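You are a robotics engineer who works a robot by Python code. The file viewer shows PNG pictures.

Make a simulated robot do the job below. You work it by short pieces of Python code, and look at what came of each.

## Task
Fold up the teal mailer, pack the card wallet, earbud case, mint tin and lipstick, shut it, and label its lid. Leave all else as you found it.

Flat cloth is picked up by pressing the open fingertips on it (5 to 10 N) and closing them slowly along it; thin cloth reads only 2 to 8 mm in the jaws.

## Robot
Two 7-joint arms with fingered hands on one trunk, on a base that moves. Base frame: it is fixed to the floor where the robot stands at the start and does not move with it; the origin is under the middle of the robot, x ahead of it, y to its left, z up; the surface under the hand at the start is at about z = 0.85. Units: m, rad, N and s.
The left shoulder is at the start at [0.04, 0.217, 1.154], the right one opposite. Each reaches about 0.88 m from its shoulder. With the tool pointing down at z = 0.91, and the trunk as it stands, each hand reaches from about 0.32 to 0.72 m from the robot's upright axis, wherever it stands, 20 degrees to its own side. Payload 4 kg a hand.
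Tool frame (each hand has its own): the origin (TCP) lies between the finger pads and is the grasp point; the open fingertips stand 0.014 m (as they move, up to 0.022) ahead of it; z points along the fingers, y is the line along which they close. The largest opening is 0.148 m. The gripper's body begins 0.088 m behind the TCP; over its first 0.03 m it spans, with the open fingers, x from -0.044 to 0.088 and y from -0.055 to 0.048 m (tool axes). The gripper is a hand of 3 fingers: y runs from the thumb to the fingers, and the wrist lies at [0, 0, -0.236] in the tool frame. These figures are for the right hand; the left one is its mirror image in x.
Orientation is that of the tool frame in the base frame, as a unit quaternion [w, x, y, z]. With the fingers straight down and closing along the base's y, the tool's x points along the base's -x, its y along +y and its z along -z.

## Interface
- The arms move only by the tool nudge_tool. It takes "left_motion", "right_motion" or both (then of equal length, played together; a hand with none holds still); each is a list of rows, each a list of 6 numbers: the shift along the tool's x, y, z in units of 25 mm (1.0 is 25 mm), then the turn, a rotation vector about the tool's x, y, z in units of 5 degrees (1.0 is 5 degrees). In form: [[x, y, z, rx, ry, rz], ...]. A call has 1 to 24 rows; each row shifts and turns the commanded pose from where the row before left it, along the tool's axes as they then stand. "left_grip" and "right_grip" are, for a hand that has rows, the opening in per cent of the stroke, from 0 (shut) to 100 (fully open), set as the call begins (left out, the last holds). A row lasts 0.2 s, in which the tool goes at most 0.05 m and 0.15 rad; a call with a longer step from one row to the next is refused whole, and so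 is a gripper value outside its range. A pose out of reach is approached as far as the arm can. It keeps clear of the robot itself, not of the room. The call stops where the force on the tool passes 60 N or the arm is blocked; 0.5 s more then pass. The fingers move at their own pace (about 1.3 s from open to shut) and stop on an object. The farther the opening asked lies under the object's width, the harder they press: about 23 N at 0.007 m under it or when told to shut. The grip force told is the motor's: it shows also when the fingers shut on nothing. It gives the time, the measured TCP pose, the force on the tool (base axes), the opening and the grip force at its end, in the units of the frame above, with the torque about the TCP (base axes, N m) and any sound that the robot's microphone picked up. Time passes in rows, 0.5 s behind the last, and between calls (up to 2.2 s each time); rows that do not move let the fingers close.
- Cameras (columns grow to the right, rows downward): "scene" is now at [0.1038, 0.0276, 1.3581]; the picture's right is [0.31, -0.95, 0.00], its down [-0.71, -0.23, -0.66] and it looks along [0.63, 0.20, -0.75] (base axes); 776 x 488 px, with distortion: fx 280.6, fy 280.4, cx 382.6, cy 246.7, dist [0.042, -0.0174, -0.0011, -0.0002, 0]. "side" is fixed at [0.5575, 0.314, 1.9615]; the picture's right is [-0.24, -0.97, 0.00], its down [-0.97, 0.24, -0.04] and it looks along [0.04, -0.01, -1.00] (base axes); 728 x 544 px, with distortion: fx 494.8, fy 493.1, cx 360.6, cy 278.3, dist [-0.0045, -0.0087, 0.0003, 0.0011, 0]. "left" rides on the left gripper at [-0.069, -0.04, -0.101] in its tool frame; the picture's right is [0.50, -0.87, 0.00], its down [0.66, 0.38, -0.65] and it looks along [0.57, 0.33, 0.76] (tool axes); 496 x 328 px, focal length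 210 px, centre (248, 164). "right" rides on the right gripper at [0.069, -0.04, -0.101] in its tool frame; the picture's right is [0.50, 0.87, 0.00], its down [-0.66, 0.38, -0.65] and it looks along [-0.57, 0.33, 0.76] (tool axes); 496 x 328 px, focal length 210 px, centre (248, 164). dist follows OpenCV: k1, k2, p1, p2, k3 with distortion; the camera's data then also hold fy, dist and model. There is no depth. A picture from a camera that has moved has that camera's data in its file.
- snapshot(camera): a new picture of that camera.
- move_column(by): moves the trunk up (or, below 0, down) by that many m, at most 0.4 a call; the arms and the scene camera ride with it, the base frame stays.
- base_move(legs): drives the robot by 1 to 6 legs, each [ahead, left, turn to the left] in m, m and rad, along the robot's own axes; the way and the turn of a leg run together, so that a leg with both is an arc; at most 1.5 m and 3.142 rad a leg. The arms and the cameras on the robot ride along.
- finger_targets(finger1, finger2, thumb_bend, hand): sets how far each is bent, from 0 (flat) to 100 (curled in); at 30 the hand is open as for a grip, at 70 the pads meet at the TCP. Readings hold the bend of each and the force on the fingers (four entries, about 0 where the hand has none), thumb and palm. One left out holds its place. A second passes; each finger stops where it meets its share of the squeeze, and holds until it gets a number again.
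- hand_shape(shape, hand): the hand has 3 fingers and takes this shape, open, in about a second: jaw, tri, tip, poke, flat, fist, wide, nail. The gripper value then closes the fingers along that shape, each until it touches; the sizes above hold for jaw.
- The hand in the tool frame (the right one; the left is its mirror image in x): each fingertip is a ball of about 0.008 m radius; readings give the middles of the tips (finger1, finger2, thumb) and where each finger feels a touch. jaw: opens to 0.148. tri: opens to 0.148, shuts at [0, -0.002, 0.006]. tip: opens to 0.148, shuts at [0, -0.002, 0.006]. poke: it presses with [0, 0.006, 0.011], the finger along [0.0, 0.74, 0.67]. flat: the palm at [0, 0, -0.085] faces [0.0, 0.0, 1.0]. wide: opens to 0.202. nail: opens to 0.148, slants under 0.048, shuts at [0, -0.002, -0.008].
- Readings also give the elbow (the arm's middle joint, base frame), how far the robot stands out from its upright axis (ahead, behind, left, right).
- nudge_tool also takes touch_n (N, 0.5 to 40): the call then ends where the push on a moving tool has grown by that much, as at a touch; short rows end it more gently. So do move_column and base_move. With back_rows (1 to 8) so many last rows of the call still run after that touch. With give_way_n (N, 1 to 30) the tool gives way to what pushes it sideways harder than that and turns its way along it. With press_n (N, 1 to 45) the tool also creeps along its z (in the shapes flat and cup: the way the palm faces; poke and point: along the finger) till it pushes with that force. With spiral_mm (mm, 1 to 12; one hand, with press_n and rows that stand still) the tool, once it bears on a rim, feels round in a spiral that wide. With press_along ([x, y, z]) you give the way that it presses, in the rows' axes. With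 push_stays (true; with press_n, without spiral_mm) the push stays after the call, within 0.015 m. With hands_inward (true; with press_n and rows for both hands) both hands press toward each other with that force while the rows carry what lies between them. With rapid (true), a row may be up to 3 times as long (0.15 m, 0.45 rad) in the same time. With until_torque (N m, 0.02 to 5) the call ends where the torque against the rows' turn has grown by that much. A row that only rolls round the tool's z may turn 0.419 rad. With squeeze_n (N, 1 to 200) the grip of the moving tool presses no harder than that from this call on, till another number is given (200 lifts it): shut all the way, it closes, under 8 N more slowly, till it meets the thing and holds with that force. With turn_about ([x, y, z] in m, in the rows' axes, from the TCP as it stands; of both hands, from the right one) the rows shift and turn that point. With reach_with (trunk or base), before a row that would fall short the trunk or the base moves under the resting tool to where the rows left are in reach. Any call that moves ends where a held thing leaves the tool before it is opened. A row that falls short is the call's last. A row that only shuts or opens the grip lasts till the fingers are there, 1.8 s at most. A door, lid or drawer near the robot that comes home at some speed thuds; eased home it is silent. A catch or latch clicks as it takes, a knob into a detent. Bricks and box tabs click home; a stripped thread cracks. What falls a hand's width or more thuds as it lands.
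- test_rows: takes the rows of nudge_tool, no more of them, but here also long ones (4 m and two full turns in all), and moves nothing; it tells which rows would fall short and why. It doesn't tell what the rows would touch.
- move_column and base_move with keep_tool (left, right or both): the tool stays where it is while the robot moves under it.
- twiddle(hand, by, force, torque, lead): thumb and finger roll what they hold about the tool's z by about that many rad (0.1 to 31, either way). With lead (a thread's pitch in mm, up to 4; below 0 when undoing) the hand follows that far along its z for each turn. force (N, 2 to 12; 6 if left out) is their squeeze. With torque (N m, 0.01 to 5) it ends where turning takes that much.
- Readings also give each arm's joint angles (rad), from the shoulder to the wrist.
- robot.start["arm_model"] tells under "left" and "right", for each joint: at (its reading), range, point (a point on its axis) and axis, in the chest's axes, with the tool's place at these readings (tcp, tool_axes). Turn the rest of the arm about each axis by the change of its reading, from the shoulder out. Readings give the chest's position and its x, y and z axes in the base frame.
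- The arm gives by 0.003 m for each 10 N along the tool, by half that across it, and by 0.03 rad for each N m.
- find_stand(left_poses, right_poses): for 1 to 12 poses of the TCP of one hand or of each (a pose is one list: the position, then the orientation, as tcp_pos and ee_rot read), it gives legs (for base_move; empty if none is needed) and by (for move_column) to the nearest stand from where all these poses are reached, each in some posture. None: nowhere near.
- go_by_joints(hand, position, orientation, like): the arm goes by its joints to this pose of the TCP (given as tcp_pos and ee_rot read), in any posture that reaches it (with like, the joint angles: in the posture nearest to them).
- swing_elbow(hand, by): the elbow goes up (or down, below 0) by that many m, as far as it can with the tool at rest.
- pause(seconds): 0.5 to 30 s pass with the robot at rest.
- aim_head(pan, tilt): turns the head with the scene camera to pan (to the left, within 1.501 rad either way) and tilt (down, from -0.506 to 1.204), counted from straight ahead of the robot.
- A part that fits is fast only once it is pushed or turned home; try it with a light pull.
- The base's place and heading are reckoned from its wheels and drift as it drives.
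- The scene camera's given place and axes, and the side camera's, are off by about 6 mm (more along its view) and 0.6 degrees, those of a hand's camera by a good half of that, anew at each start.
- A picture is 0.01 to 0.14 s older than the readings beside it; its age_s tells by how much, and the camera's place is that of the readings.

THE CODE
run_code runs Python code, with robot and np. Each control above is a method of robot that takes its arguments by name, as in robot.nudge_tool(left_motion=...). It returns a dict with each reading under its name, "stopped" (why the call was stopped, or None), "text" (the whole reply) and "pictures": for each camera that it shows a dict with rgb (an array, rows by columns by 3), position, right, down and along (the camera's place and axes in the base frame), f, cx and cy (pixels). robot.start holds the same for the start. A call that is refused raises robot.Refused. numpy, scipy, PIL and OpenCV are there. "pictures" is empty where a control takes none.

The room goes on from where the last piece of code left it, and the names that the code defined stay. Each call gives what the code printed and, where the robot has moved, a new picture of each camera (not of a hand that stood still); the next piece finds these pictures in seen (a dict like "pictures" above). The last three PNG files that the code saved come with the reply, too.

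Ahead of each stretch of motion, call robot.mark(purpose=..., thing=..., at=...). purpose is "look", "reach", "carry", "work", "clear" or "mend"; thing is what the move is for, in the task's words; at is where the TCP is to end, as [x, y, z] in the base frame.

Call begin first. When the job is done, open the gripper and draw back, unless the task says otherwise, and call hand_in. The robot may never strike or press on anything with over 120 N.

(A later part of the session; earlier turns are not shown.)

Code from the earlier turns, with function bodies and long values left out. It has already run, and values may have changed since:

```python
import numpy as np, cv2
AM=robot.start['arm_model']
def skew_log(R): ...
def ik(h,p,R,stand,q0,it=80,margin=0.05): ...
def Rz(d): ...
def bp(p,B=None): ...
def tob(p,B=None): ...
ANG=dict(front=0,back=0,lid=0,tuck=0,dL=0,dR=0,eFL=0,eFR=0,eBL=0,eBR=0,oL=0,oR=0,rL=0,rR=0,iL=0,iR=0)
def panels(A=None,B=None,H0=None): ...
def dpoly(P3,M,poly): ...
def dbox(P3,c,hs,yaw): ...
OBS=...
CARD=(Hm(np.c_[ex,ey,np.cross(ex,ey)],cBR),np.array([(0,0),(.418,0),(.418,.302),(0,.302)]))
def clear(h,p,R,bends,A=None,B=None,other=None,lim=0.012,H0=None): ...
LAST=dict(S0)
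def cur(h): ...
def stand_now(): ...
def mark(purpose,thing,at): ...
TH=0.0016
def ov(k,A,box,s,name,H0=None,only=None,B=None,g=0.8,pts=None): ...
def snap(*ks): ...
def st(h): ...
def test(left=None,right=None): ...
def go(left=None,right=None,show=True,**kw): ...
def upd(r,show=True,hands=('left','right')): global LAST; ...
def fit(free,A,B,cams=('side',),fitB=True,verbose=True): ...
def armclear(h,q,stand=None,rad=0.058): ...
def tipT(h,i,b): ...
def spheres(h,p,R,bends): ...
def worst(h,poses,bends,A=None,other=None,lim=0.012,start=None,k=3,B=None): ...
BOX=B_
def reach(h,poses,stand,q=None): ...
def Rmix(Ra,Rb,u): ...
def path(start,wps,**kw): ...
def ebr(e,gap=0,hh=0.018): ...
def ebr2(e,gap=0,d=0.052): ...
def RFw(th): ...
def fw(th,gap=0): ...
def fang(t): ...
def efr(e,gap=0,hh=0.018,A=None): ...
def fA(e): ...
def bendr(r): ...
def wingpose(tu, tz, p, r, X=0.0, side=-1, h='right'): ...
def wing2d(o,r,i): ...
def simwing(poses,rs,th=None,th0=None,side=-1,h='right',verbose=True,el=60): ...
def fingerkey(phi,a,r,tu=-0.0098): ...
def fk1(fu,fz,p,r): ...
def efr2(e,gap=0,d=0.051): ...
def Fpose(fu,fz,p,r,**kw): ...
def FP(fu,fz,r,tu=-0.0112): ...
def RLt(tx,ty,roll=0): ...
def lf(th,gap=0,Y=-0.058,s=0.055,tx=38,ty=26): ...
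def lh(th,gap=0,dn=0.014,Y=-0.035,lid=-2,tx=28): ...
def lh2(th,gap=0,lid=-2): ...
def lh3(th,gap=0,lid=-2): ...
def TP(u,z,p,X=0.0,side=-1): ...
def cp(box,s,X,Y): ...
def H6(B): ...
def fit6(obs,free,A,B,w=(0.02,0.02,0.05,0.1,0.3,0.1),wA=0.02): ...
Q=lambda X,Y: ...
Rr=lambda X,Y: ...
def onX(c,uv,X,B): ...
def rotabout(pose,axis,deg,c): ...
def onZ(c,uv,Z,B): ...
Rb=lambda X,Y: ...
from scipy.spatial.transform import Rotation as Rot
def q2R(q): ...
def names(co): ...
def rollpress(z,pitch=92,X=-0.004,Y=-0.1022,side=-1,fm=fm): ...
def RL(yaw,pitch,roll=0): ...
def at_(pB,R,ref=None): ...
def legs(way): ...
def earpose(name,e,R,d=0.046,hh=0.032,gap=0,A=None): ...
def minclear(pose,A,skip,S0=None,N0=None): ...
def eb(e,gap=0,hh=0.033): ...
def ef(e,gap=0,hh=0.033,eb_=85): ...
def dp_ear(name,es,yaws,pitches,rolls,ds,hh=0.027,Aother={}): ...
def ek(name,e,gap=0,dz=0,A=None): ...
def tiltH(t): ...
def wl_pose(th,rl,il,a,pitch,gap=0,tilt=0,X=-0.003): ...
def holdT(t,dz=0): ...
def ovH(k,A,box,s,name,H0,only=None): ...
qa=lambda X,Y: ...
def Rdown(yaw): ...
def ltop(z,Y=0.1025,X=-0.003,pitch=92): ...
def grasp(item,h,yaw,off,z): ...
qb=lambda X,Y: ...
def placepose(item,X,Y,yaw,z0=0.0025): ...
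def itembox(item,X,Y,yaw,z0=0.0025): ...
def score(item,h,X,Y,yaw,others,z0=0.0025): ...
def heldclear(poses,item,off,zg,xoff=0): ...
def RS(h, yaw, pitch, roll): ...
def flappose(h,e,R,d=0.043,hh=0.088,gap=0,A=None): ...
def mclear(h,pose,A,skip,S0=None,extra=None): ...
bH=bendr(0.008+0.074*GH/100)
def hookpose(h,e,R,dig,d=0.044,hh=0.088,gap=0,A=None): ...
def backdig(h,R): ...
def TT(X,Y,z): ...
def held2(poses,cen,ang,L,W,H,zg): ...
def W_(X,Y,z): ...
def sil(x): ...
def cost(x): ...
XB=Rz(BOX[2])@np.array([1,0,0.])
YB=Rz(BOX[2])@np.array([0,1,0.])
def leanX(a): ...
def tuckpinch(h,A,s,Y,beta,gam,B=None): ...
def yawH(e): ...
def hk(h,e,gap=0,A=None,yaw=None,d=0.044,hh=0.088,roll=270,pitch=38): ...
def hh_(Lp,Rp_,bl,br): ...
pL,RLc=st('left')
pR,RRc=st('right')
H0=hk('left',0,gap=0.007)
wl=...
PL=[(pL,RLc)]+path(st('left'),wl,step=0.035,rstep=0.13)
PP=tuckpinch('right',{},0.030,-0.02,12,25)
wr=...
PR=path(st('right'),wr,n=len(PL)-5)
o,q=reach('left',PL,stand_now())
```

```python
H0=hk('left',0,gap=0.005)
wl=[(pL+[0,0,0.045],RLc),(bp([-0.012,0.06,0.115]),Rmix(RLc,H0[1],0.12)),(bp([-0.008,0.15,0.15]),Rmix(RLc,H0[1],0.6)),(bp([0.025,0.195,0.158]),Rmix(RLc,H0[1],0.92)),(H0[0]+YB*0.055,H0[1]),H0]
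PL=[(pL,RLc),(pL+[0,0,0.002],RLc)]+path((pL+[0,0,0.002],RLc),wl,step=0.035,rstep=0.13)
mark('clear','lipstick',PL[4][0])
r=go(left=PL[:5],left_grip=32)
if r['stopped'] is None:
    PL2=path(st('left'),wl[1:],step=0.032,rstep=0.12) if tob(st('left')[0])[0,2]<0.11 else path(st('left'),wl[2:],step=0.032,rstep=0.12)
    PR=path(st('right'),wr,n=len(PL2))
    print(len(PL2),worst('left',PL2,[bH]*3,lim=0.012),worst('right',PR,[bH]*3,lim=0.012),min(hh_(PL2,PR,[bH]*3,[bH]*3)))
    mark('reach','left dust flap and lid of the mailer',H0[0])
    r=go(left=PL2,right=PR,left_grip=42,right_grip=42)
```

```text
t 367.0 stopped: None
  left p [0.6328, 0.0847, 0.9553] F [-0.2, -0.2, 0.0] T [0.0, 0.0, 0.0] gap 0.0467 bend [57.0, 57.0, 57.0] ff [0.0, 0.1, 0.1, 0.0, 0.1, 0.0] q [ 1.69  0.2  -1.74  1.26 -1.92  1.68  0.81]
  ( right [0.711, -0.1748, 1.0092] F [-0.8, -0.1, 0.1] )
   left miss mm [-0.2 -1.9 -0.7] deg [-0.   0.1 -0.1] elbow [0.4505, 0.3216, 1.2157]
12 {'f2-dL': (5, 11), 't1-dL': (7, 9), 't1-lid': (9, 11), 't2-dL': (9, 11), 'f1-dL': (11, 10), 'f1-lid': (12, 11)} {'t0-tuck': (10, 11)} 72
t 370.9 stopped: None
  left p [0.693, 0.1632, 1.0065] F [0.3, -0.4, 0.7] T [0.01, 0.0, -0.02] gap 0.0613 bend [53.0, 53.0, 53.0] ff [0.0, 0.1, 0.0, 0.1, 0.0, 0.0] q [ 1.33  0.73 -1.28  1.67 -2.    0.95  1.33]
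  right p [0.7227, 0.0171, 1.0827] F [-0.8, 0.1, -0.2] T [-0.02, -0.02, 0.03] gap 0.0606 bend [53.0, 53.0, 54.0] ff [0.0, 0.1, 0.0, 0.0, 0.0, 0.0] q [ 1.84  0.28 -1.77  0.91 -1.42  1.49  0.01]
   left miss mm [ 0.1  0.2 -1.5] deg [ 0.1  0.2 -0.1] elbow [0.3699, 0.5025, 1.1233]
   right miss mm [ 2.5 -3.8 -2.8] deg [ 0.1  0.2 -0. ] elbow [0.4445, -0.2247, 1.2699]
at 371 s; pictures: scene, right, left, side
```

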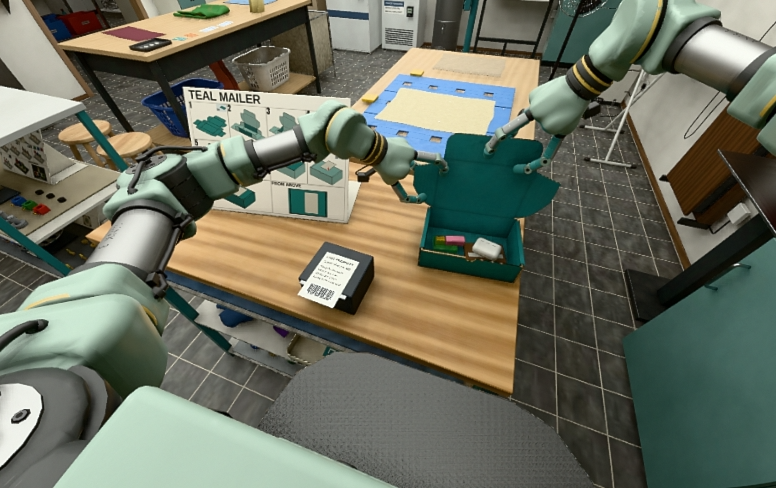

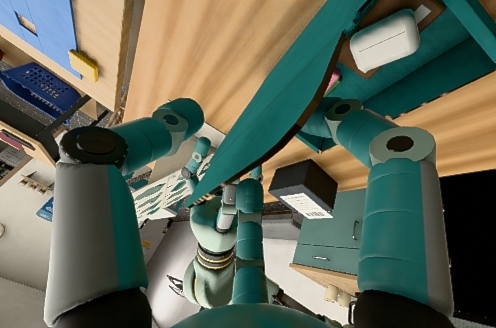

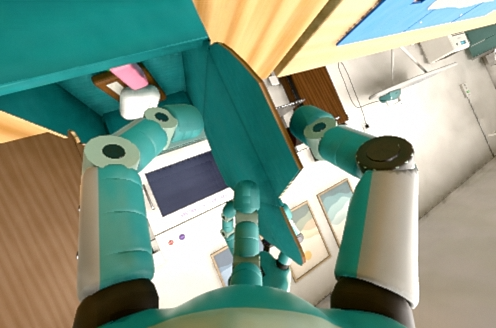

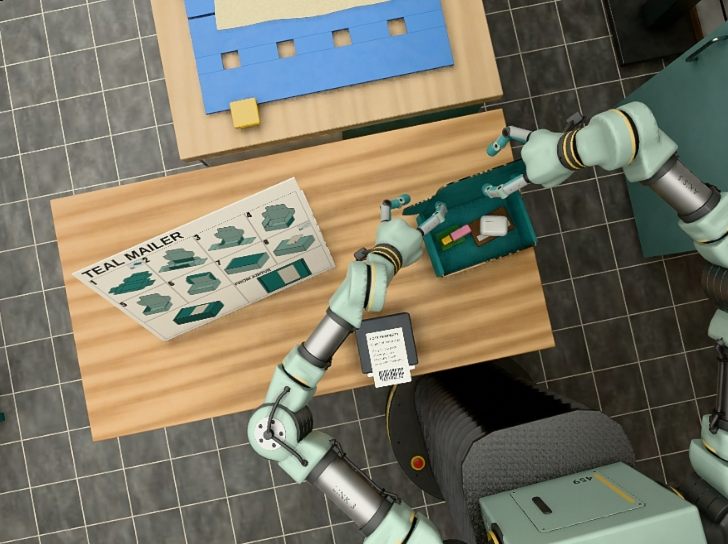

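```python
mark('work','hold the mailer lid',PP[0])
r=go(right=[(PP[0]-XB*0.0005,PP[1])],right_grip=0,squeeze_n=24); print(r['right_fingertips'],r.get('right_touch'))
if max(r['right_finger forces'])<3:
    r=upd(robot.pause(seconds=0.5),hands=['right']); print(r['right_fingertips'],r.get('right_touch'))
```

```text
t 373.7 stopped: None
  ( left [0.6928, 0.163, 1.0064] F [0.1, -0.1, 0.3] )
  right p [0.7216, 0.0196, 1.084] F [-0.8, -0.6, 0.4] T [0.02, 0.12, 0.07] gap 0.0049 bend [71.0, 71.0, 68.0] ff [0.0, 0.1, 0.0, 0.0, 20.2, 0.0] q [ 1.84  0.27 -1.77  0.9  -1.42  1.5   0.01]
   right miss mm [ 0.9 -1.3 -1.5] deg [0.2 0.2 0.1] elbow [0.4445, -0.2247, 1.2699]
[[0.005, 0.0039, 0.0049], [-0.0048, 0.0026, 0.0042], [0.0002, -0.0103, 0.0057]] [None, None, [0.0, -0.0059, 0.0028]]
at 374 s; pictures: scene, right, side
```

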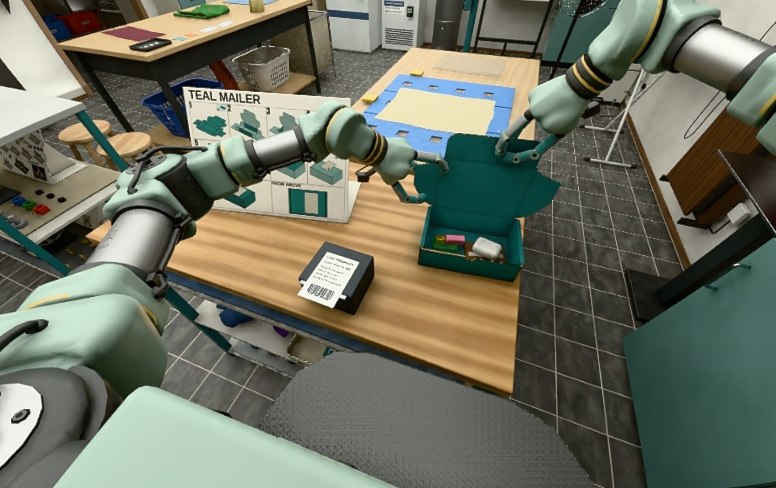

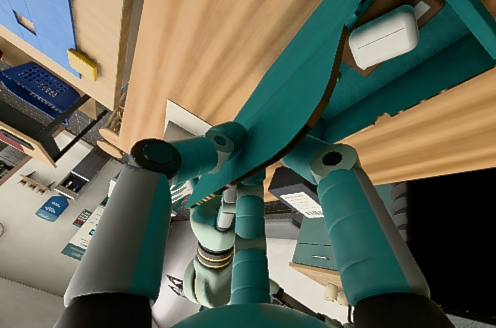

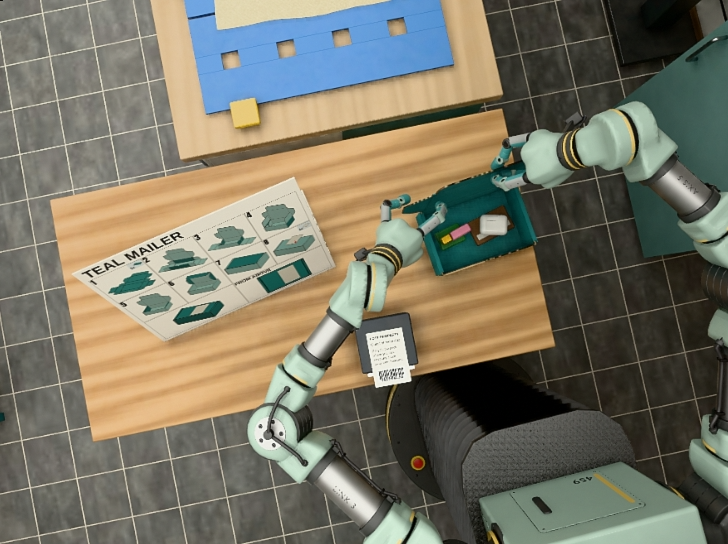

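```python
es=[3,10,20,30,40,50,60,70,80,90,100]
SW=[hk('left',e) for e in es]
rest=[hk('left',e) for e in (110,120,130,140,150,158,165)]
print(test(left=SW+rest))
for e,P in zip(es+[110,120,130,140,150,158,165],SW+rest): print(e,np.round(tob(P[0])[0],3),np.round(mclear('left',P,{'dL':e},['dL'],extra=spheres('right',*cur('right'),[70]*3)[0])[0],3),end=' | ')
mark('work','left dust flap of the mailer',rest[-1][0])
r=go(left=SW); print(r['right_contact_force'],r['right_wrist_torque'],r.get('left_touch'))
```

```text
True
3 [0.049 0.122 0.157] 0.019 | 10 [0.042 0.123 0.157] 0.025 | 20 [0.033 0.122 0.157] 0.032 | 30 [0.025 0.12  0.158] 0.036 | 40 [0.018 0.116 0.158] 0.04 | 50 [0.012 0.112 0.158] 0.044 | 60 [0.007 0.105 0.158] 0.047 | 70 [0.002 0.098 0.158] 0.05 | 80 [-0.001  0.091  0.158] 0.053 | 90 [-0.002  0.082  0.158] 0.055 | 100 [-0.003  0.073  0.158] 0.055 | 110 [-0.001  0.065  0.158] 0.054 | 120 [0.001 0.056 0.158] 0.052 | 130 [0.005 0.048 0.158] 0.048 | 140 [0.011 0.04  0.158] 0.043 | 150 [0.017 0.033 0.158] 0.037 | 158 [0.023 0.029 0.158] 0.031 | 165 [0.028 0.025 0.158] 0.026 | t 376.4 stopped: None
  left p [0.6393, 0.1077, 1.0086] F [2.5, 2.1, 0.9] T [-0.02, -0.01, 0.01] gap 0.062 bend [53.0, 53.0, 53.0] ff [0.0, 0.1, 0.0, 0.0, 1.9, 0.0] q [ 1.31  0.67 -1.3   1.99 -2.56  1.16  1.93]
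  ( right [0.7211, 0.0179, 1.0849] F [-0.9, -1.8, -1.2] )
   left miss mm [ 1.3 -1.2 -0.5] deg [ 0.   0.2 -0.4] elbow [0.3796, 0.4847, 1.114]
[-0.9, -1.8, -1.2] [-0.04, 0.16, 0.13] [None, None, [-0.0015, -0.0329, 0.0049]]
at 376 s; pictures: scene, left, side
```

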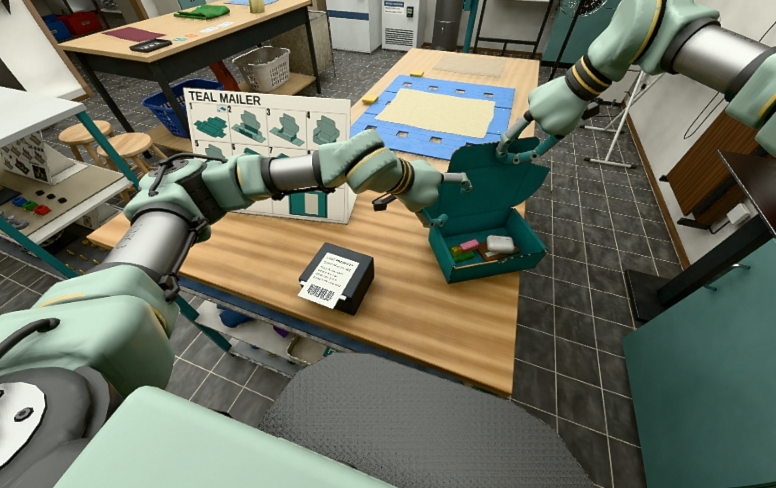

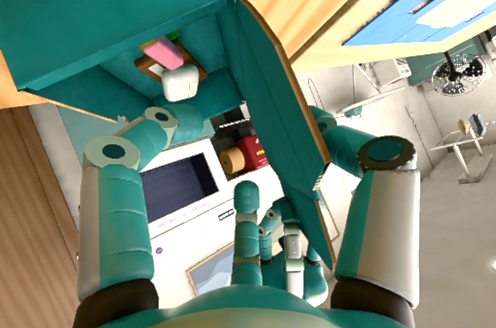

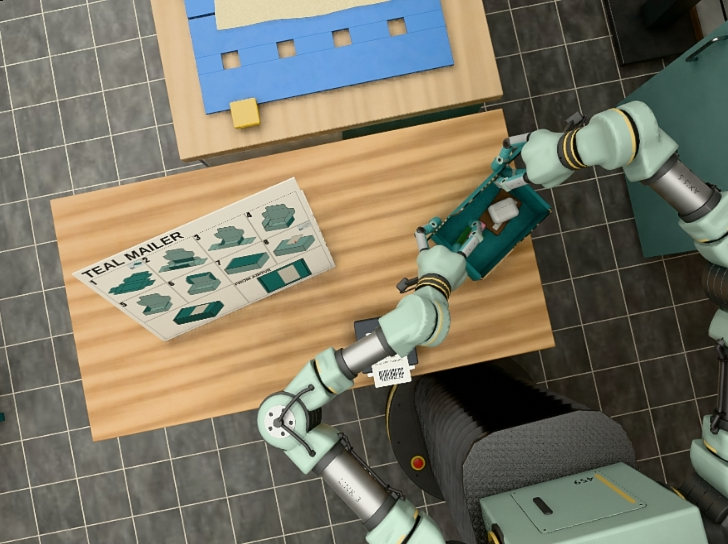

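```python
A1,B1=fit(['dL','lid','tuck'],{**ANG,'dL':35},[0.655,-0.015,33],cams=('side','scene'))
ov('side',A1,(390,120,580,300),5,'a.png',B=B1,only=['lid','tuck','dL','dR','rR','rL','front','base'])
ov('scene',A1,(400,120,580,300),5,'b.png',B=B1,only=['lid','tuck','dL','dR','rR','rL','front'])
print(LAST['right_fingertips'],LAST.get('right_touch'),LAST['right_finger forces'])
```

```text
box [ 0.6562  0.0037 31.5167] {'front': 84.0, 'back': 87.0, 'lid': 4.3, 'tuck': 4.5, 'dL': 30.5, 'dR': 0.0, 'eFL': 90.0, 'eFR': 90.0, 'eBL': 90.0, 'eBR': 90.0, 'oL': 90.0, 'oR': 90.0, 'rL': 90.0, 'rR': 90.0, 'iL': 90.0, 'iR': 90.0}
[[0.0064, 0.0015, 0.0057], [-0.0035, 0.0066, 0.004], [0.0002, -0.0103, 0.0057]] [None, None, [0.0019, -0.0061, 0.0043]] [0.0, 0.1, 0.0, 0.0, 20.9, 0.1]
at 376 s; pictures: a.png, b.png
```

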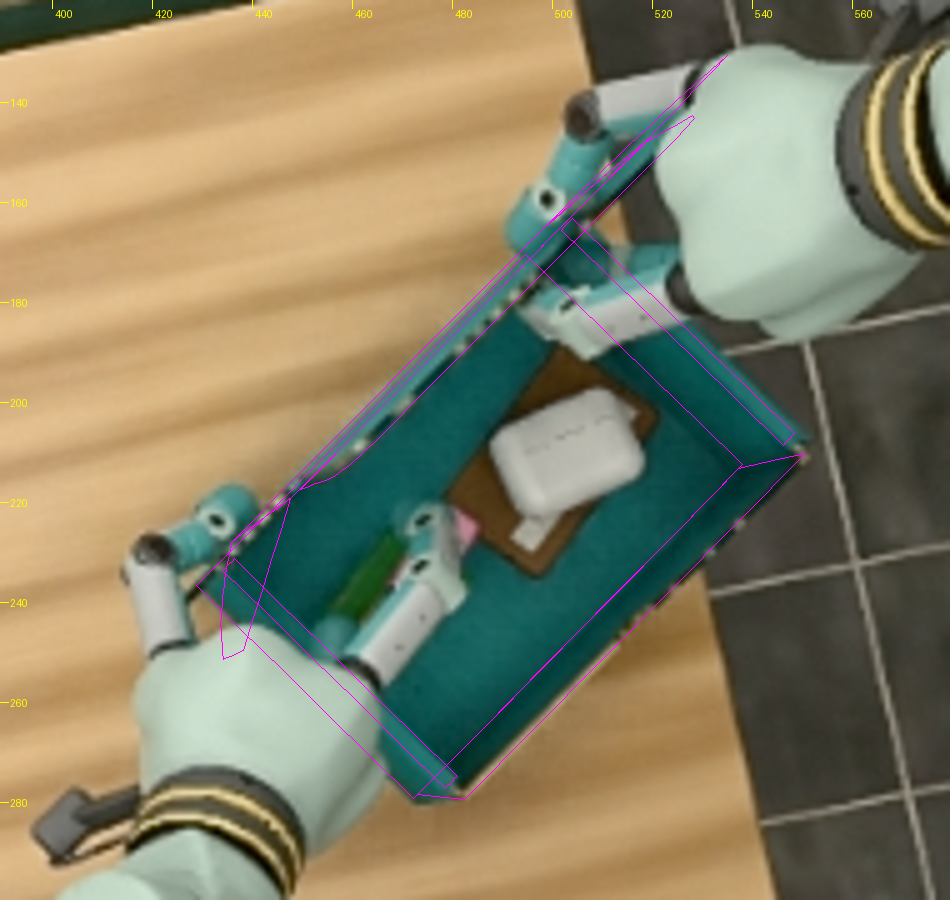

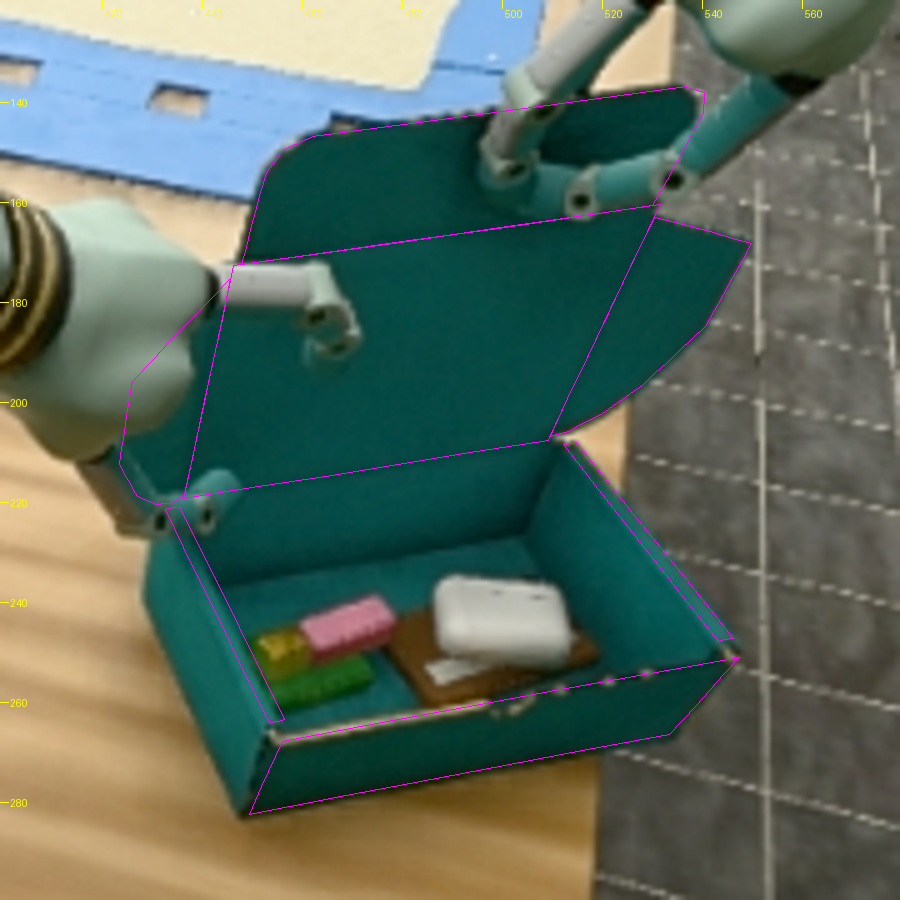

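```python
BOX0=list(BOX); BOXr=B1
for b in(68,70,72,74,76,80,85): print(b,np.round(tipT('right',2,b),4))
pc=cur('right')[0]
def boxrot(da,B=BOXr,c=pc):
    v=Rz(da)@np.array([B[0]-c[0],B[1]-c[1],0]); return [c[0]+v[0],c[1]+v[1],B[2]+da]
print(boxrot(-25.6),BOX0)
Hb=hk('left',0,gap=0.012)
for nm,Pth in (('direct',path(st('left'),[Hb],n=9)),('arc',path(st('left'),[hk('left',65),hk('left',30),Hb],n=9))):
    da=0; print(nm)
    for P in Pth:
        while True:
            cl=clear('left',*P,[bH]*3,{'dL':0,'lid':3},boxrot(da),lim=0.012)
            m=min([v for k,v in cl.items() if k[:2] in('t1','f1','t0','f0') and k.split('-')[1] in('lid','dL')]+[9])
            if m>=0 or da<-40: break
            da-=0.5
        print('  ',da,cl)
```

```text
68 [ 0.     -0.0116  0.0055]
70 [ 0.     -0.008   0.0055]
72 [ 0.     -0.008   0.0055]
74 [ 0.     -0.008   0.0055]
76 [ 0.     -0.008   0.0055]
80 [ 0.     -0.008   0.0055]
85 [ 0.     -0.008   0.0055]
[np.float64(0.6564251108501495), np.float64(0.033099451206022645), 5.91666059336157] [0.6481331728834713, 0.036074855288740895, 5.884909136087163]
direct
   0 {'t2-dL': 2, 'f2-dL': 2, 't2-lid': 7}
   0 {'t2-dL': 11, 'f2-dL': 11}
   0 {'t1-lid': 10}
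   0 {'t1-lid': 0, 'f1-lid': 3, 'f1-tuck': 7, 't0-dL': 10, 'f1-dL': 12}
   -5.5 {'t1-lid': 0, 'f1-lid': 3, 'f1-tuck': 6, 't1-dL': 10, 'f1-dL': 10, 't1-tuck': 12}
   -11.0 {'t1-lid': 0, 'f1-lid': 3, 'f1-tuck': 7, 't1-dL': 7, 'f1-dL': 7}
   -16.0 {'t1-lid': 0, 'f1-lid': 3, 't1-dL': 3, 'f1-dL': 5, 'f1-tuck': 7}
   -20.0 {'t1-lid': 0, 't1-dL': 1, 'f1-lid': 4, 'f1-dL': 4, 'f1-tuck': 8}
   -22.0 {'t1-lid': 0, 't1-dL': 1, 'f1-lid': 4, 'f1-dL': 4, 'f1-tuck': 8}
arc
   0 {'t2-dL': 1, 'f2-dL': 1, 't2-lid': 10}
   0 {'t2-dL': 7, 'f2-dL': 7}
   0 {}
   0 {'t1-lid': 7, 't1-dL': 7, 'f1-dL': 10, 'f1-lid': 11}
   -2.5 {'t1-dL': 0, 't1-lid': 1, 'f1-dL': 3, 'f1-lid': 5, 't0-dL': 9, 'f1-tuck': 10}
   -7.5 {'t1-lid': 0, 't1-dL': 0, 'f1-dL': 3, 'f1-lid': 4, 'f1-tuck': 9, 't0-dL': 12}
   -13.5 {'t1-lid': 0, 't1-dL': 0, 'f1-lid': 3, 'f1-dL': 3, 'f1-tuck': 9}
   -18.5 {'t1-lid': 0, 't1-dL': 0, 'f1-lid': 3, 'f1-dL': 3, 'f1-tuck': 8}
   -22.0 {'t1-lid': 0, 't1-dL': 1, 'f1-lid': 4, 'f1-dL': 4, 'f1-tuck': 8}
at 376 s; pictures: scene, side
```

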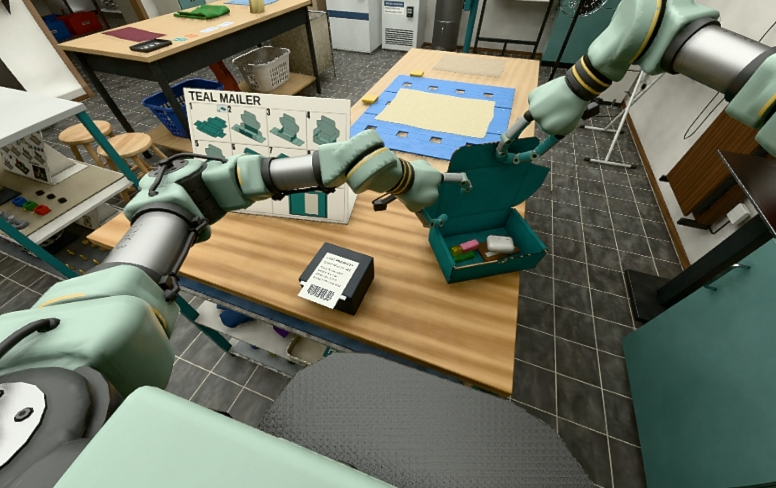

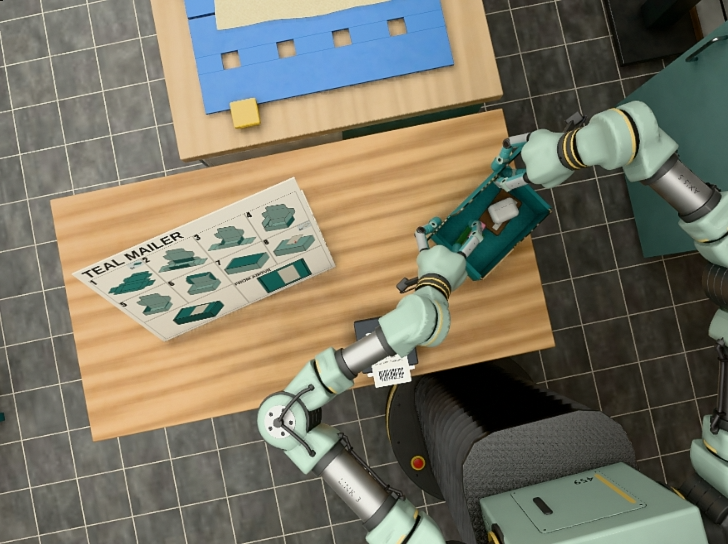

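```python
Hb=hk('left',0,gap=0.017)
mark('mend','swing the mailer back square',Hb[0])
r=go(left=path(st('left'),[Hb],n=11)); print(r['right_contact_force'],r['right_wrist_torque'],r.get('left_touch'))
r=upd(robot.finger_targets(finger1=59,finger2=59,thumb_bend=77,hand='right'),hands=['right']); print(r['right_fingertips'],r.get('right_touch'))
```

```text
t 379.0 stopped: None
  left p [0.7061, 0.1642, 1.0072] F [-2.3, -1.4, -0.5] T [0.06, -0.02, -0.07] gap 0.0619 bend [53.0, 53.0, 53.0] ff [0.0, 1.7, 0.0, 0.1, 0.1, 0.0] q [ 1.33  0.71 -1.28  1.6  -1.95  0.93  1.27]
  ( right [0.7217, 0.0193, 1.0851] F [1.6, 0.8, -0.2] )
   left miss mm [ 0.9 -0.1 -0.6] deg [-0.3  0.1 -0.3] elbow [0.3763, 0.4935, 1.1202]
[1.6, 0.8, -0.2] [-0.04, 0.05, -0.05] [None, [0.0358, 0.0159, 0.0144], None]
t 380.3 stopped: None
  ( left [0.7049, 0.1637, 1.0066] F [-1.9, -0.3, 0.4] )
  right p [0.7215, 0.0195, 1.085] F [1.0, -0.3, 0.2] T [-0.01, 0.05, -0.04] gap 0.0182 bend [56.0, 55.0, 75.0] ff [5.7, 2.8, 0.0, 0.0, 9.3, 0.0] q [ 1.84  0.27 -1.77  0.91 -1.42  1.49  0.02]
[[0.0284, 0.0175, 0.0055], [-0.0353, 0.0127, 0.0068], [-0.0006, 0.0011, 0.0005]] [[0.0293, 0.0125, 0.0067], [-0.0344, 0.0074, 0.0063], [-0.0009, 0.0078, 0.0015]]
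at 380 s; pictures: scene, right, left, side
```

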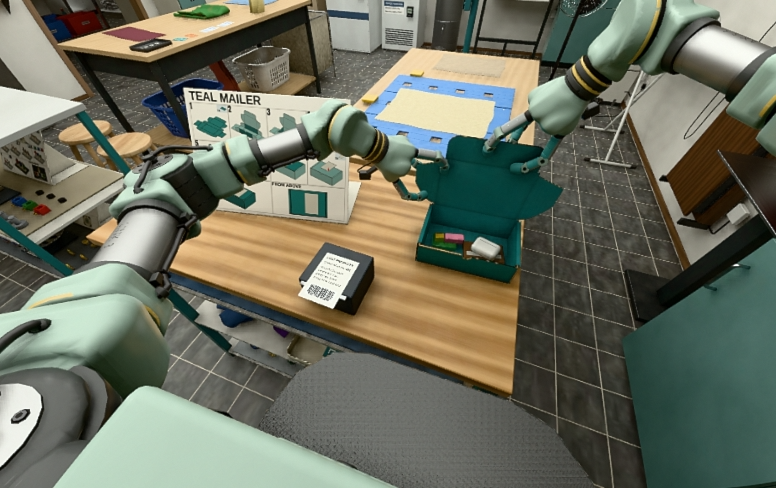

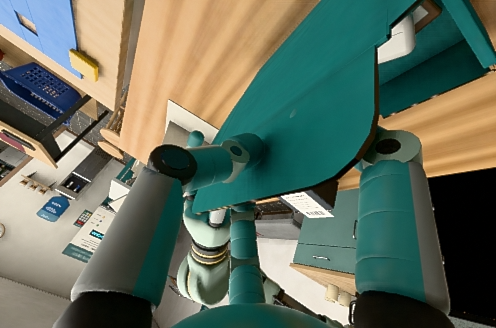

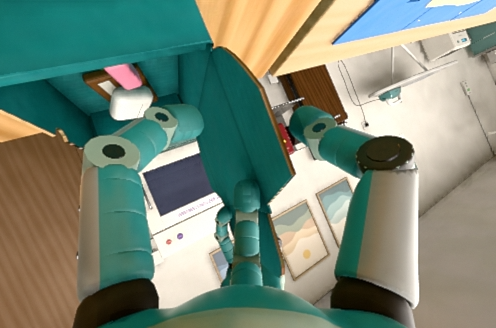

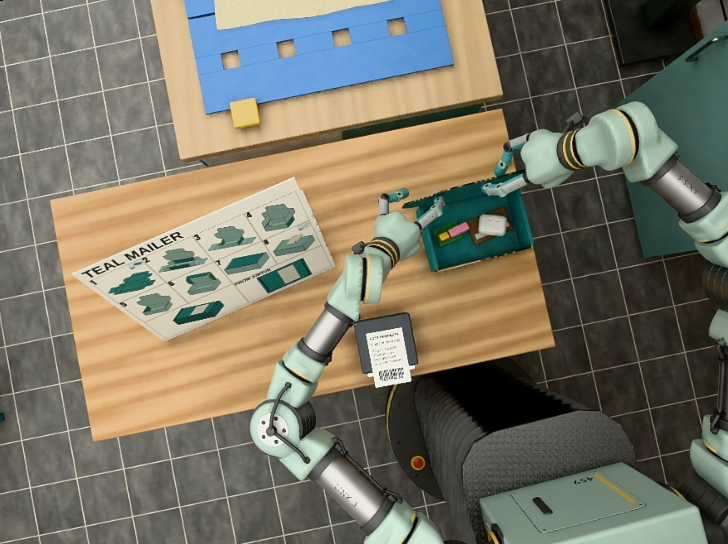

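```python
r=upd(robot.finger_targets(finger1=64,finger2=64,thumb_bend=80,hand='right'),hands=['right']); print(r['right_fingertips'],r.get('right_touch'))
snap('side','scene')
A1,B1=fit(['dL','lid','tuck'],{**ANG,'dL':0,'lid':3,'tuck':5},[0.648,0.036,3],cams=('side','scene'))
ov('side',A1,(390,120,580,300),5,'a.png',B=B1,only=['lid','tuck','dL','dR','rR','rL','front','base'])
ov('scene',A1,(400,120,580,300),5,'b.png',B=B1,only=['lid','tuck','dL','dR','rR','rL','front'])
snap('left'); ov('left',A1,(0,0,496,328),2,'c.png',B=B1,only=['lid','tuck','dL','rL'])
```

```text
t 381.4 stopped: None
  ( left [0.7049, 0.1638, 1.0064] F [-1.4, 0.8, -0.9] )
  right p [0.7215, 0.0192, 1.085] F [0.5, -1.2, 0.0] T [-0.04, 0.1, -0.07] gap 0.0166 bend [56.0, 58.0, 83.0] ff [4.8, 0.1, 0.1, 0.0, 5.7, 0.0] q [ 1.84  0.27 -1.77  0.91 -1.42  1.49  0.02]
[[0.0254, 0.0201, 0.0091], [-0.0232, 0.0184, 0.0087], [-0.0002, 0.0037, -0.0014]] [[0.0255, 0.014, 0.0093], None, [0.0002, 0.009, -0.0006]]
box [0.6553 0.039  1.1792] {'front': 84.0, 'back': 87.0, 'lid': 7.9, 'tuck': 4.2, 'dL': 0.9, 'dR': 0.0, 'eFL': 90.0, 'eFR': 90.0, 'eBL': 90.0, 'eBR': 90.0, 'oL': 90.0, 'oR': 90.0, 'rL': 90.0, 'rR': 90.0, 'iL': 90.0, 'iR': 90.0}
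at 381 s; pictures: scene, side, a.png, b.png, c.png
```

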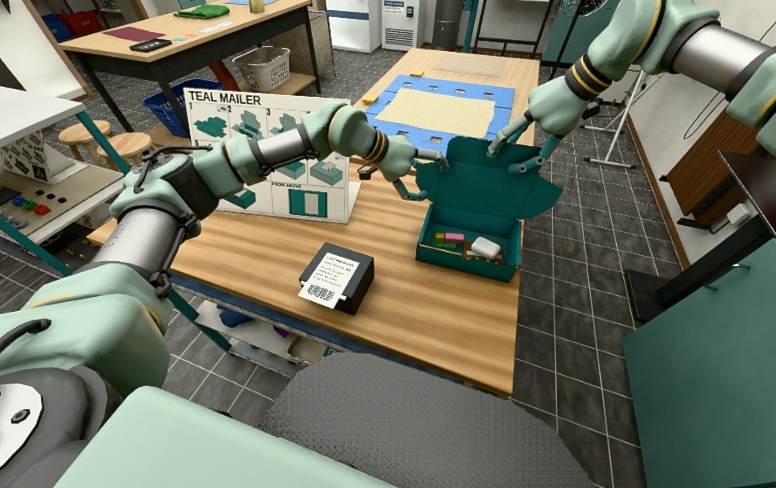

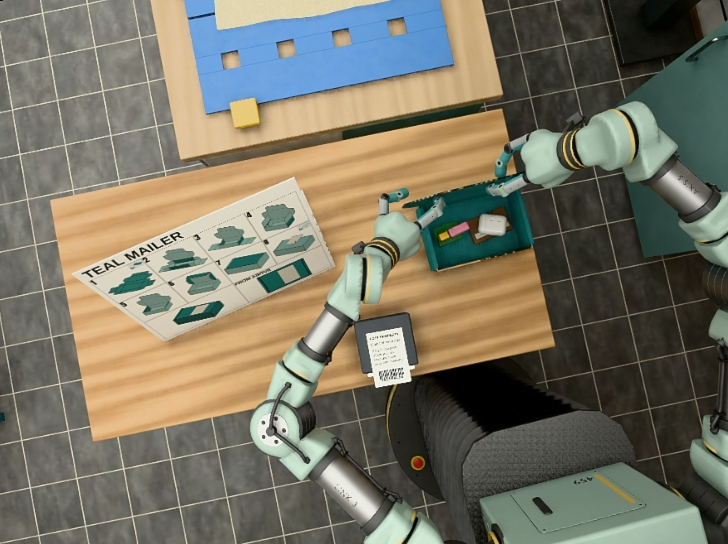

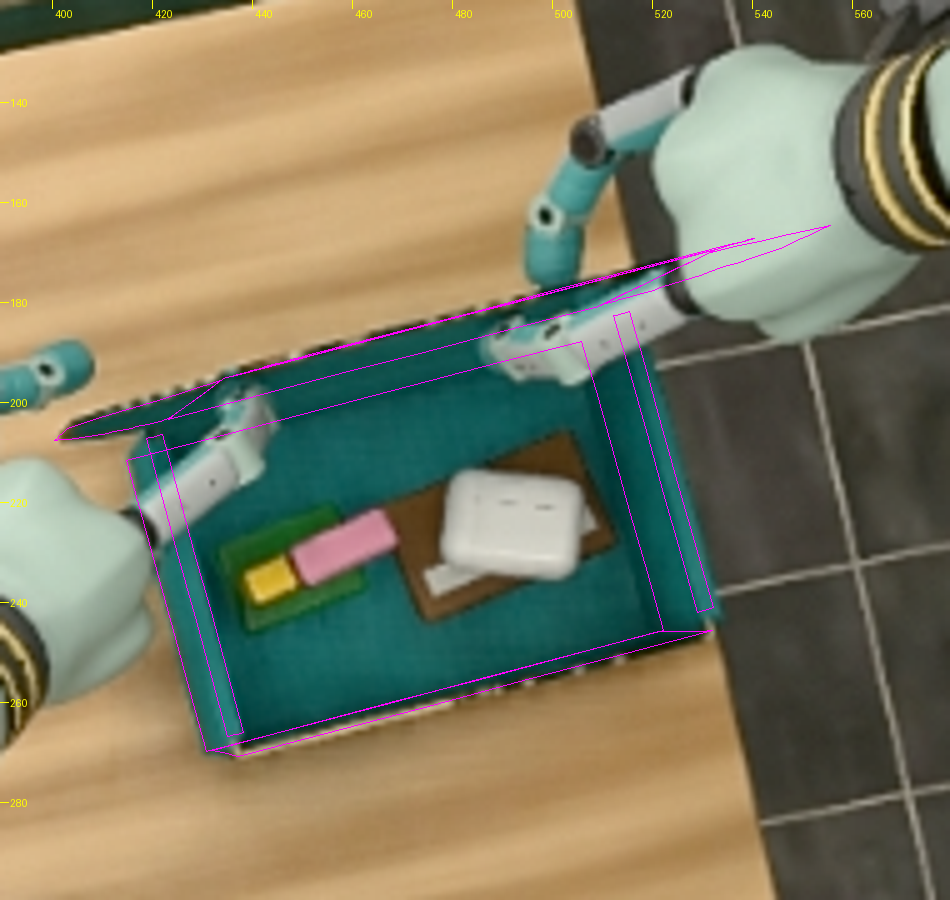

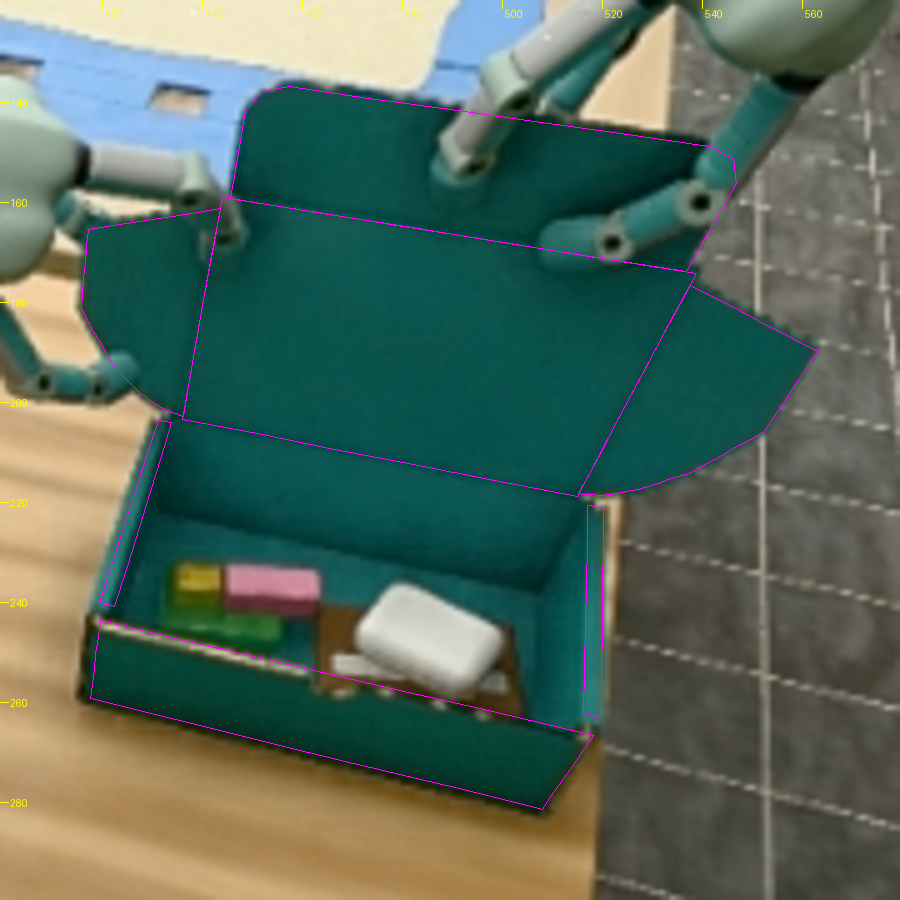

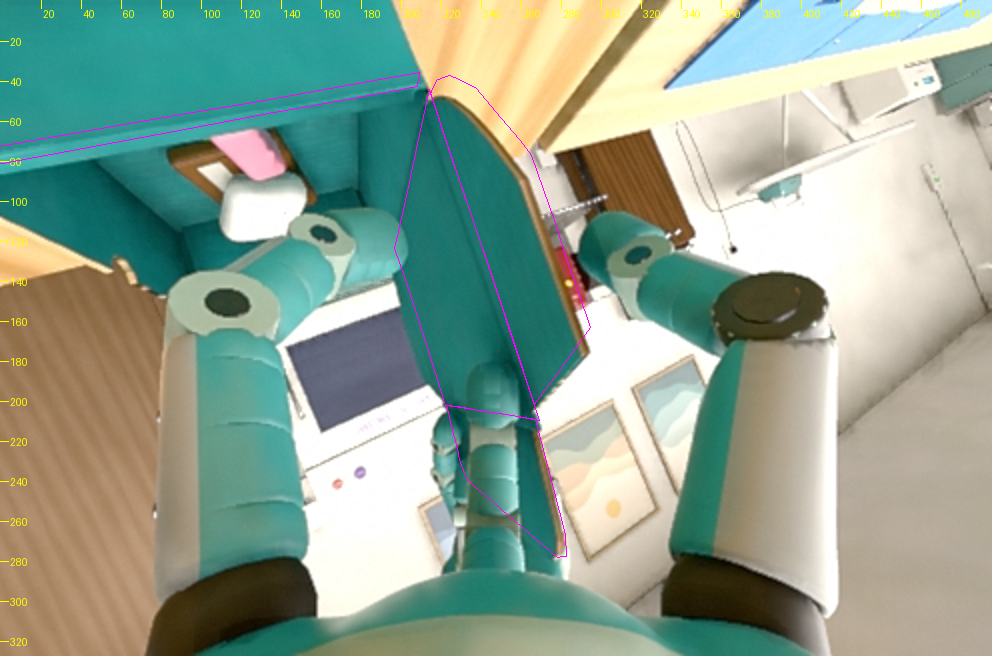

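```python
BOX[:]=[0.6553,0.0385,2.5]; ANG.update(lid=3.5,tuck=6)
XB=Rz(BOX[2])@np.array([1,0,0.]); YB=Rz(BOX[2])@np.array([0,1,0.])
es=[0,6,14,23,32,41,50,60,70,80,90]
SW=[hk('left',e,d=0.046) for e in es]
pR,RRc=st('right'); PR=[(pR+XB*0.011*min(1,(i+1)/3),RRc) for i in range(len(SW))]
print(np.round(SW[0][0]-st('left')[0],4),test(left=SW,right=PR))
mark('work','left dust flap of the mailer',hk('left',165)[0])
r=go(left=SW,right=PR); print(r.get('left_touch'),r['right_fingertips'])
```

```text
[-0.0066  0.0006 -0.    ] True
t 384.1 stopped: None
  left p [0.645, 0.1217, 1.0092] F [0.5, -0.2, -0.3] T [0.03, -0.01, 0.0] gap 0.0621 bend [53.0, 53.0, 53.0] ff [0.1, 0.1, 0.0, 0.0, 0.7, 0.1] q [ 1.33  0.72 -1.31  1.93 -2.36  1.03  1.77]
  right p [0.7326, 0.0208, 1.0844] F [-0.4, -0.3, -0.4] T [-0.08, 0.1, -0.01] gap 0.0151 bend [57.0, 60.0, 79.0] ff [3.9, 1.9, 0.1, 0.0, 5.1, 0.0] q [ 1.83  0.23 -1.78  0.81 -1.42  1.52 -0.04]
   left miss mm [0.1 1.2 1.2] deg [-0.1  0.2 -0. ] elbow [0.3726, 0.4944, 1.1197]
   right miss mm [ 0.4 -0.3 -1.1] deg [0.1 0.3 0.2] elbow [0.4484, -0.2084, 1.2713]
[None, None, [-0.0015, -0.0326, 0.0034]] [[0.0222, 0.0182, 0.0127], [-0.0108, 0.0266, 0.0088], [-0.0001, 0.0051, -0.0042]]
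at 384 s; pictures: scene, right, left, side
```

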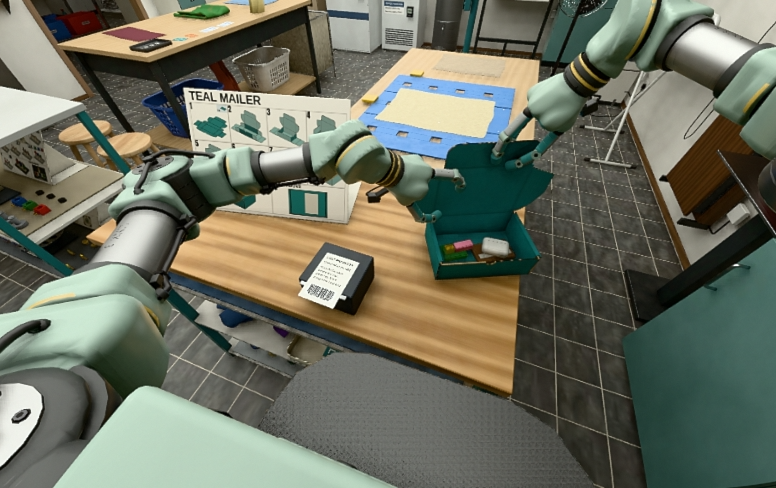

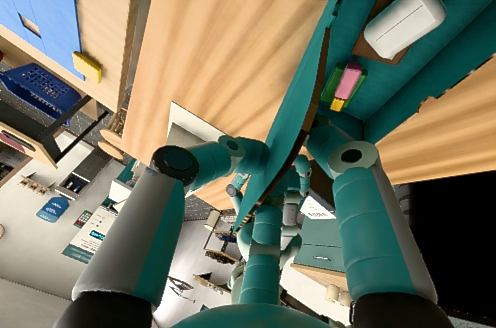

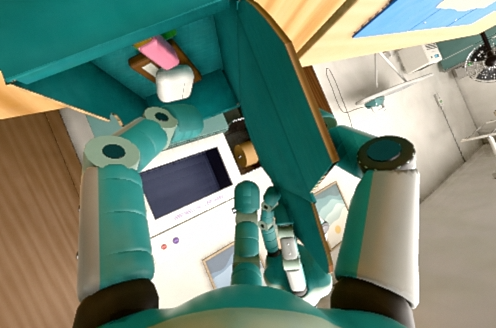

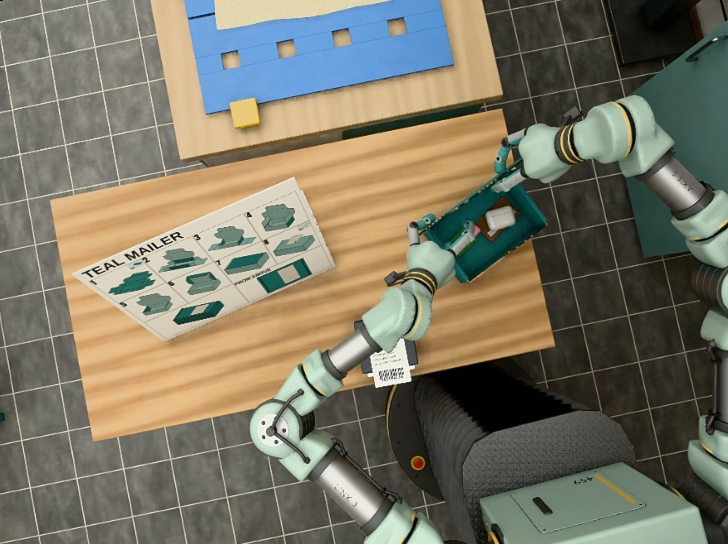

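```python
A2,B2=fit(['dL','lid','tuck'],{**ANG,'dL':35},[0.662,0.012,22],cams=('side','scene'))
BOXsave=list(BOX); BOX[:]=[0.655,0.038,2.0]; ANG.update(lid=2,tuck=0,dL=0,dR=0)
def thumbpose(h,A,R,d,hh,b,gap=0.0,dig=2,name=None):
    name=name or ('dR' if h=='right' else 'dL'); s=1 if h=='right' else -1
    M,poly=panels(A)[name]; n=-M[:3,2]; pc_=M[:3,3]+M[:3,:2]@np.array([d,s*hh])
    return (pc_+n*(0.0075+TH/2+gap)-R@tipT(h,dig,b),R)
_S={}
def allclear(h,P,A,bends,skipn=('t2',),names=None):
    key=(h,tuple(bends))
    if key not in _S: _S[key]=spheres(h,np.zeros(3),np.eye(3),list(bends))
    S0,N0=_S[key]; X=P[0]+S0[:,:3]@P[1].T; th=(N0=='f2'); tp=np.isin(N0,skipn); o=(9,None); o2=9
    for n,(M,poly) in A.items():
        d=dpoly(X,M,poly)-S0[:,3]-TH/2
        if n in names:
            o2=min(o2,d[th].min()); d=np.where(th|tp,9,d)
        i=d.argmin()
        if d[i]<o[0]: o=(d[i],N0[i]+'-'+n)
    for n in('printer','label','table'):
        d=(dbox(X,*OBS[n])-S0[:,3]).min()-0.01
        if d<o[0]: o=(d,n)
    d=(dpoly(X,*CARD)-S0[:,3]).min()-0.015
    if d<o[0]: o=(d,'card')
    return o,o2
states=[(0,0,0.049),(25,12,0.046),(50,4,0.042),(75,0,0.038),(98,0,0.035),(97,28,0.035),(95,55,0.035)]
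import itertools
res={}
for g in (30,42):
  b=bendr(0.008+0.074*g/100)
  for k,(e,th,d) in enumerate(states):
    A={'dL':e,'dR':e,'lid':3+th}; Pn={n:v for n,v in panels(A).items() if n in('lid','tuck','dL','oL','rL','front','back')}
    L=[]
    for yaw,pitch,roll in itertools.product(range(-10,41,10),range(10,61,10),range(255,376,15)):
        P=thumbpose('left',A,RS('left',yaw,pitch,roll),d,0.078,b)
        o,o2=allclear('left',P,Pn,[b]*3,names=('dL',)); res[g,k,yaw,pitch,roll]=(o[0],o2,o[1])
        if o2>-0.0015: L.append((round(o[0]*1000),yaw,pitch,roll,o[1]))
    L.sort(reverse=True); print(g,k,len([l for l in L if l[0]>=8]),L[:4])
```

```text
box [ 0.6496  0.0168 23.347 ] {'front': 84.0, 'back': 87.0, 'lid': 5.6, 'tuck': 2.7, 'dL': 23.9, 'dR': 0.0, 'eFL': 90.0, 'eFR': 90.0, 'eBL': 90.0, 'eBR': 90.0, 'oL': 90.0, 'oR': 90.0, 'rL': 90.0, 'rR': 90.0, 'iL': 90.0, 'iR': 90.0}
30 0 67 [(30, -10, 60, 270, 't0-dL'), (29, 10, 60, 255, 't0-dL'), (28, 0, 60, 270, 't1-dL'), (28, 0, 60, 255, 't0-dL')]
30 1 148 [(29, 30, 60, 255, 't0-dL'), (29, 30, 50, 255, 't0-dL'), (29, 20, 60, 255, 't0-dL'), (29, 10, 60, 270, 't1-dL')]
30 2 183 [(27, 40, 60, 270, 't0-dL'), (27, 40, 50, 270, 't0-dL'), (27, 40, 20, 270, 't0-dL'), (27, 40, 10, 270, 't1-dL')]
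30 3 188 [(25, 30, 60, 300, 't0-dL'), (25, 30, 50, 300, 't0-dL'), (24, 40, 60, 285, 't0-dL'), (24, 40, 50, 285, 't0-dL')]
30 4 177 [(22, 30, 60, 270, 't0-dL'), (22, 20, 60, 285, 't0-dL'), (22, 10, 60, 300, 't0-dL'), (21, 40, 60, 255, 't0-dL')]
30 5 92 [(20, 40, 50, 270, 't0-dL'), (20, 40, 40, 270, 't0-dL'), (20, 30, 50, 270, 't1-dL'), (19, 40, 30, 285, 't0-dL')]
30 6 0 [(5, 40, 30, 345, 't2-rL'), (5, 40, 20, 345, 't2-rL'), (5, 30, 30, 345, 't1-lid'), (5, 10, 50, 255, 't2-rL')]
42 0 77 [(39, -10, 60, 255, 'card'), (38, 20, 60, 255, 't1-dL'), (36, 10, 60, 255, 'card'), (35, 10, 60, 270, 't1-dL')]
42 1 201 [(37, 40, 60, 255, 't2-lid'), (37, 40, 50, 255, 't2-lid'), (37, 30, 60, 255, 't2-lid'), (37, 30, 50, 255, 't2-lid')]
42 2 235 [(34, 40, 60, 270, 't2-lid'), (34, 40, 60, 255, 't2-lid'), (34, 40, 50, 270, 't2-lid'), (34, 40, 50, 255, 't2-lid')]
42 3 231 [(30, 40, 60, 285, 't2-lid'), (30, 40, 60, 270, 't2-lid'), (30, 40, 60, 255, 't2-lid'), (30, 40, 50, 285, 't2-lid')]
42 4 217 [(27, 40, 60, 285, 't2-lid'), (27, 40, 60, 270, 't2-lid'), (27, 40, 60, 255, 't2-lid'), (27, 40, 50, 285, 't2-lid')]
42 5 132 [(27, 30, 30, 285, 't2-lid'), (27, 20, 30, 285, 't2-lid'), (26, 20, 40, 285, 'f2-lid'), (25, 40, 50, 270, 'f0-rL')]
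42 6 0 [(5, 40, 30, 375, 't2-rL'), (5, 40, 30, 330, 't2-rL'), (5, 40, 20, 375, 't2-rL'), (5, 40, 20, 345, 't0-lid')]
at 384 s; pictures: none, as the robot has not moved
```

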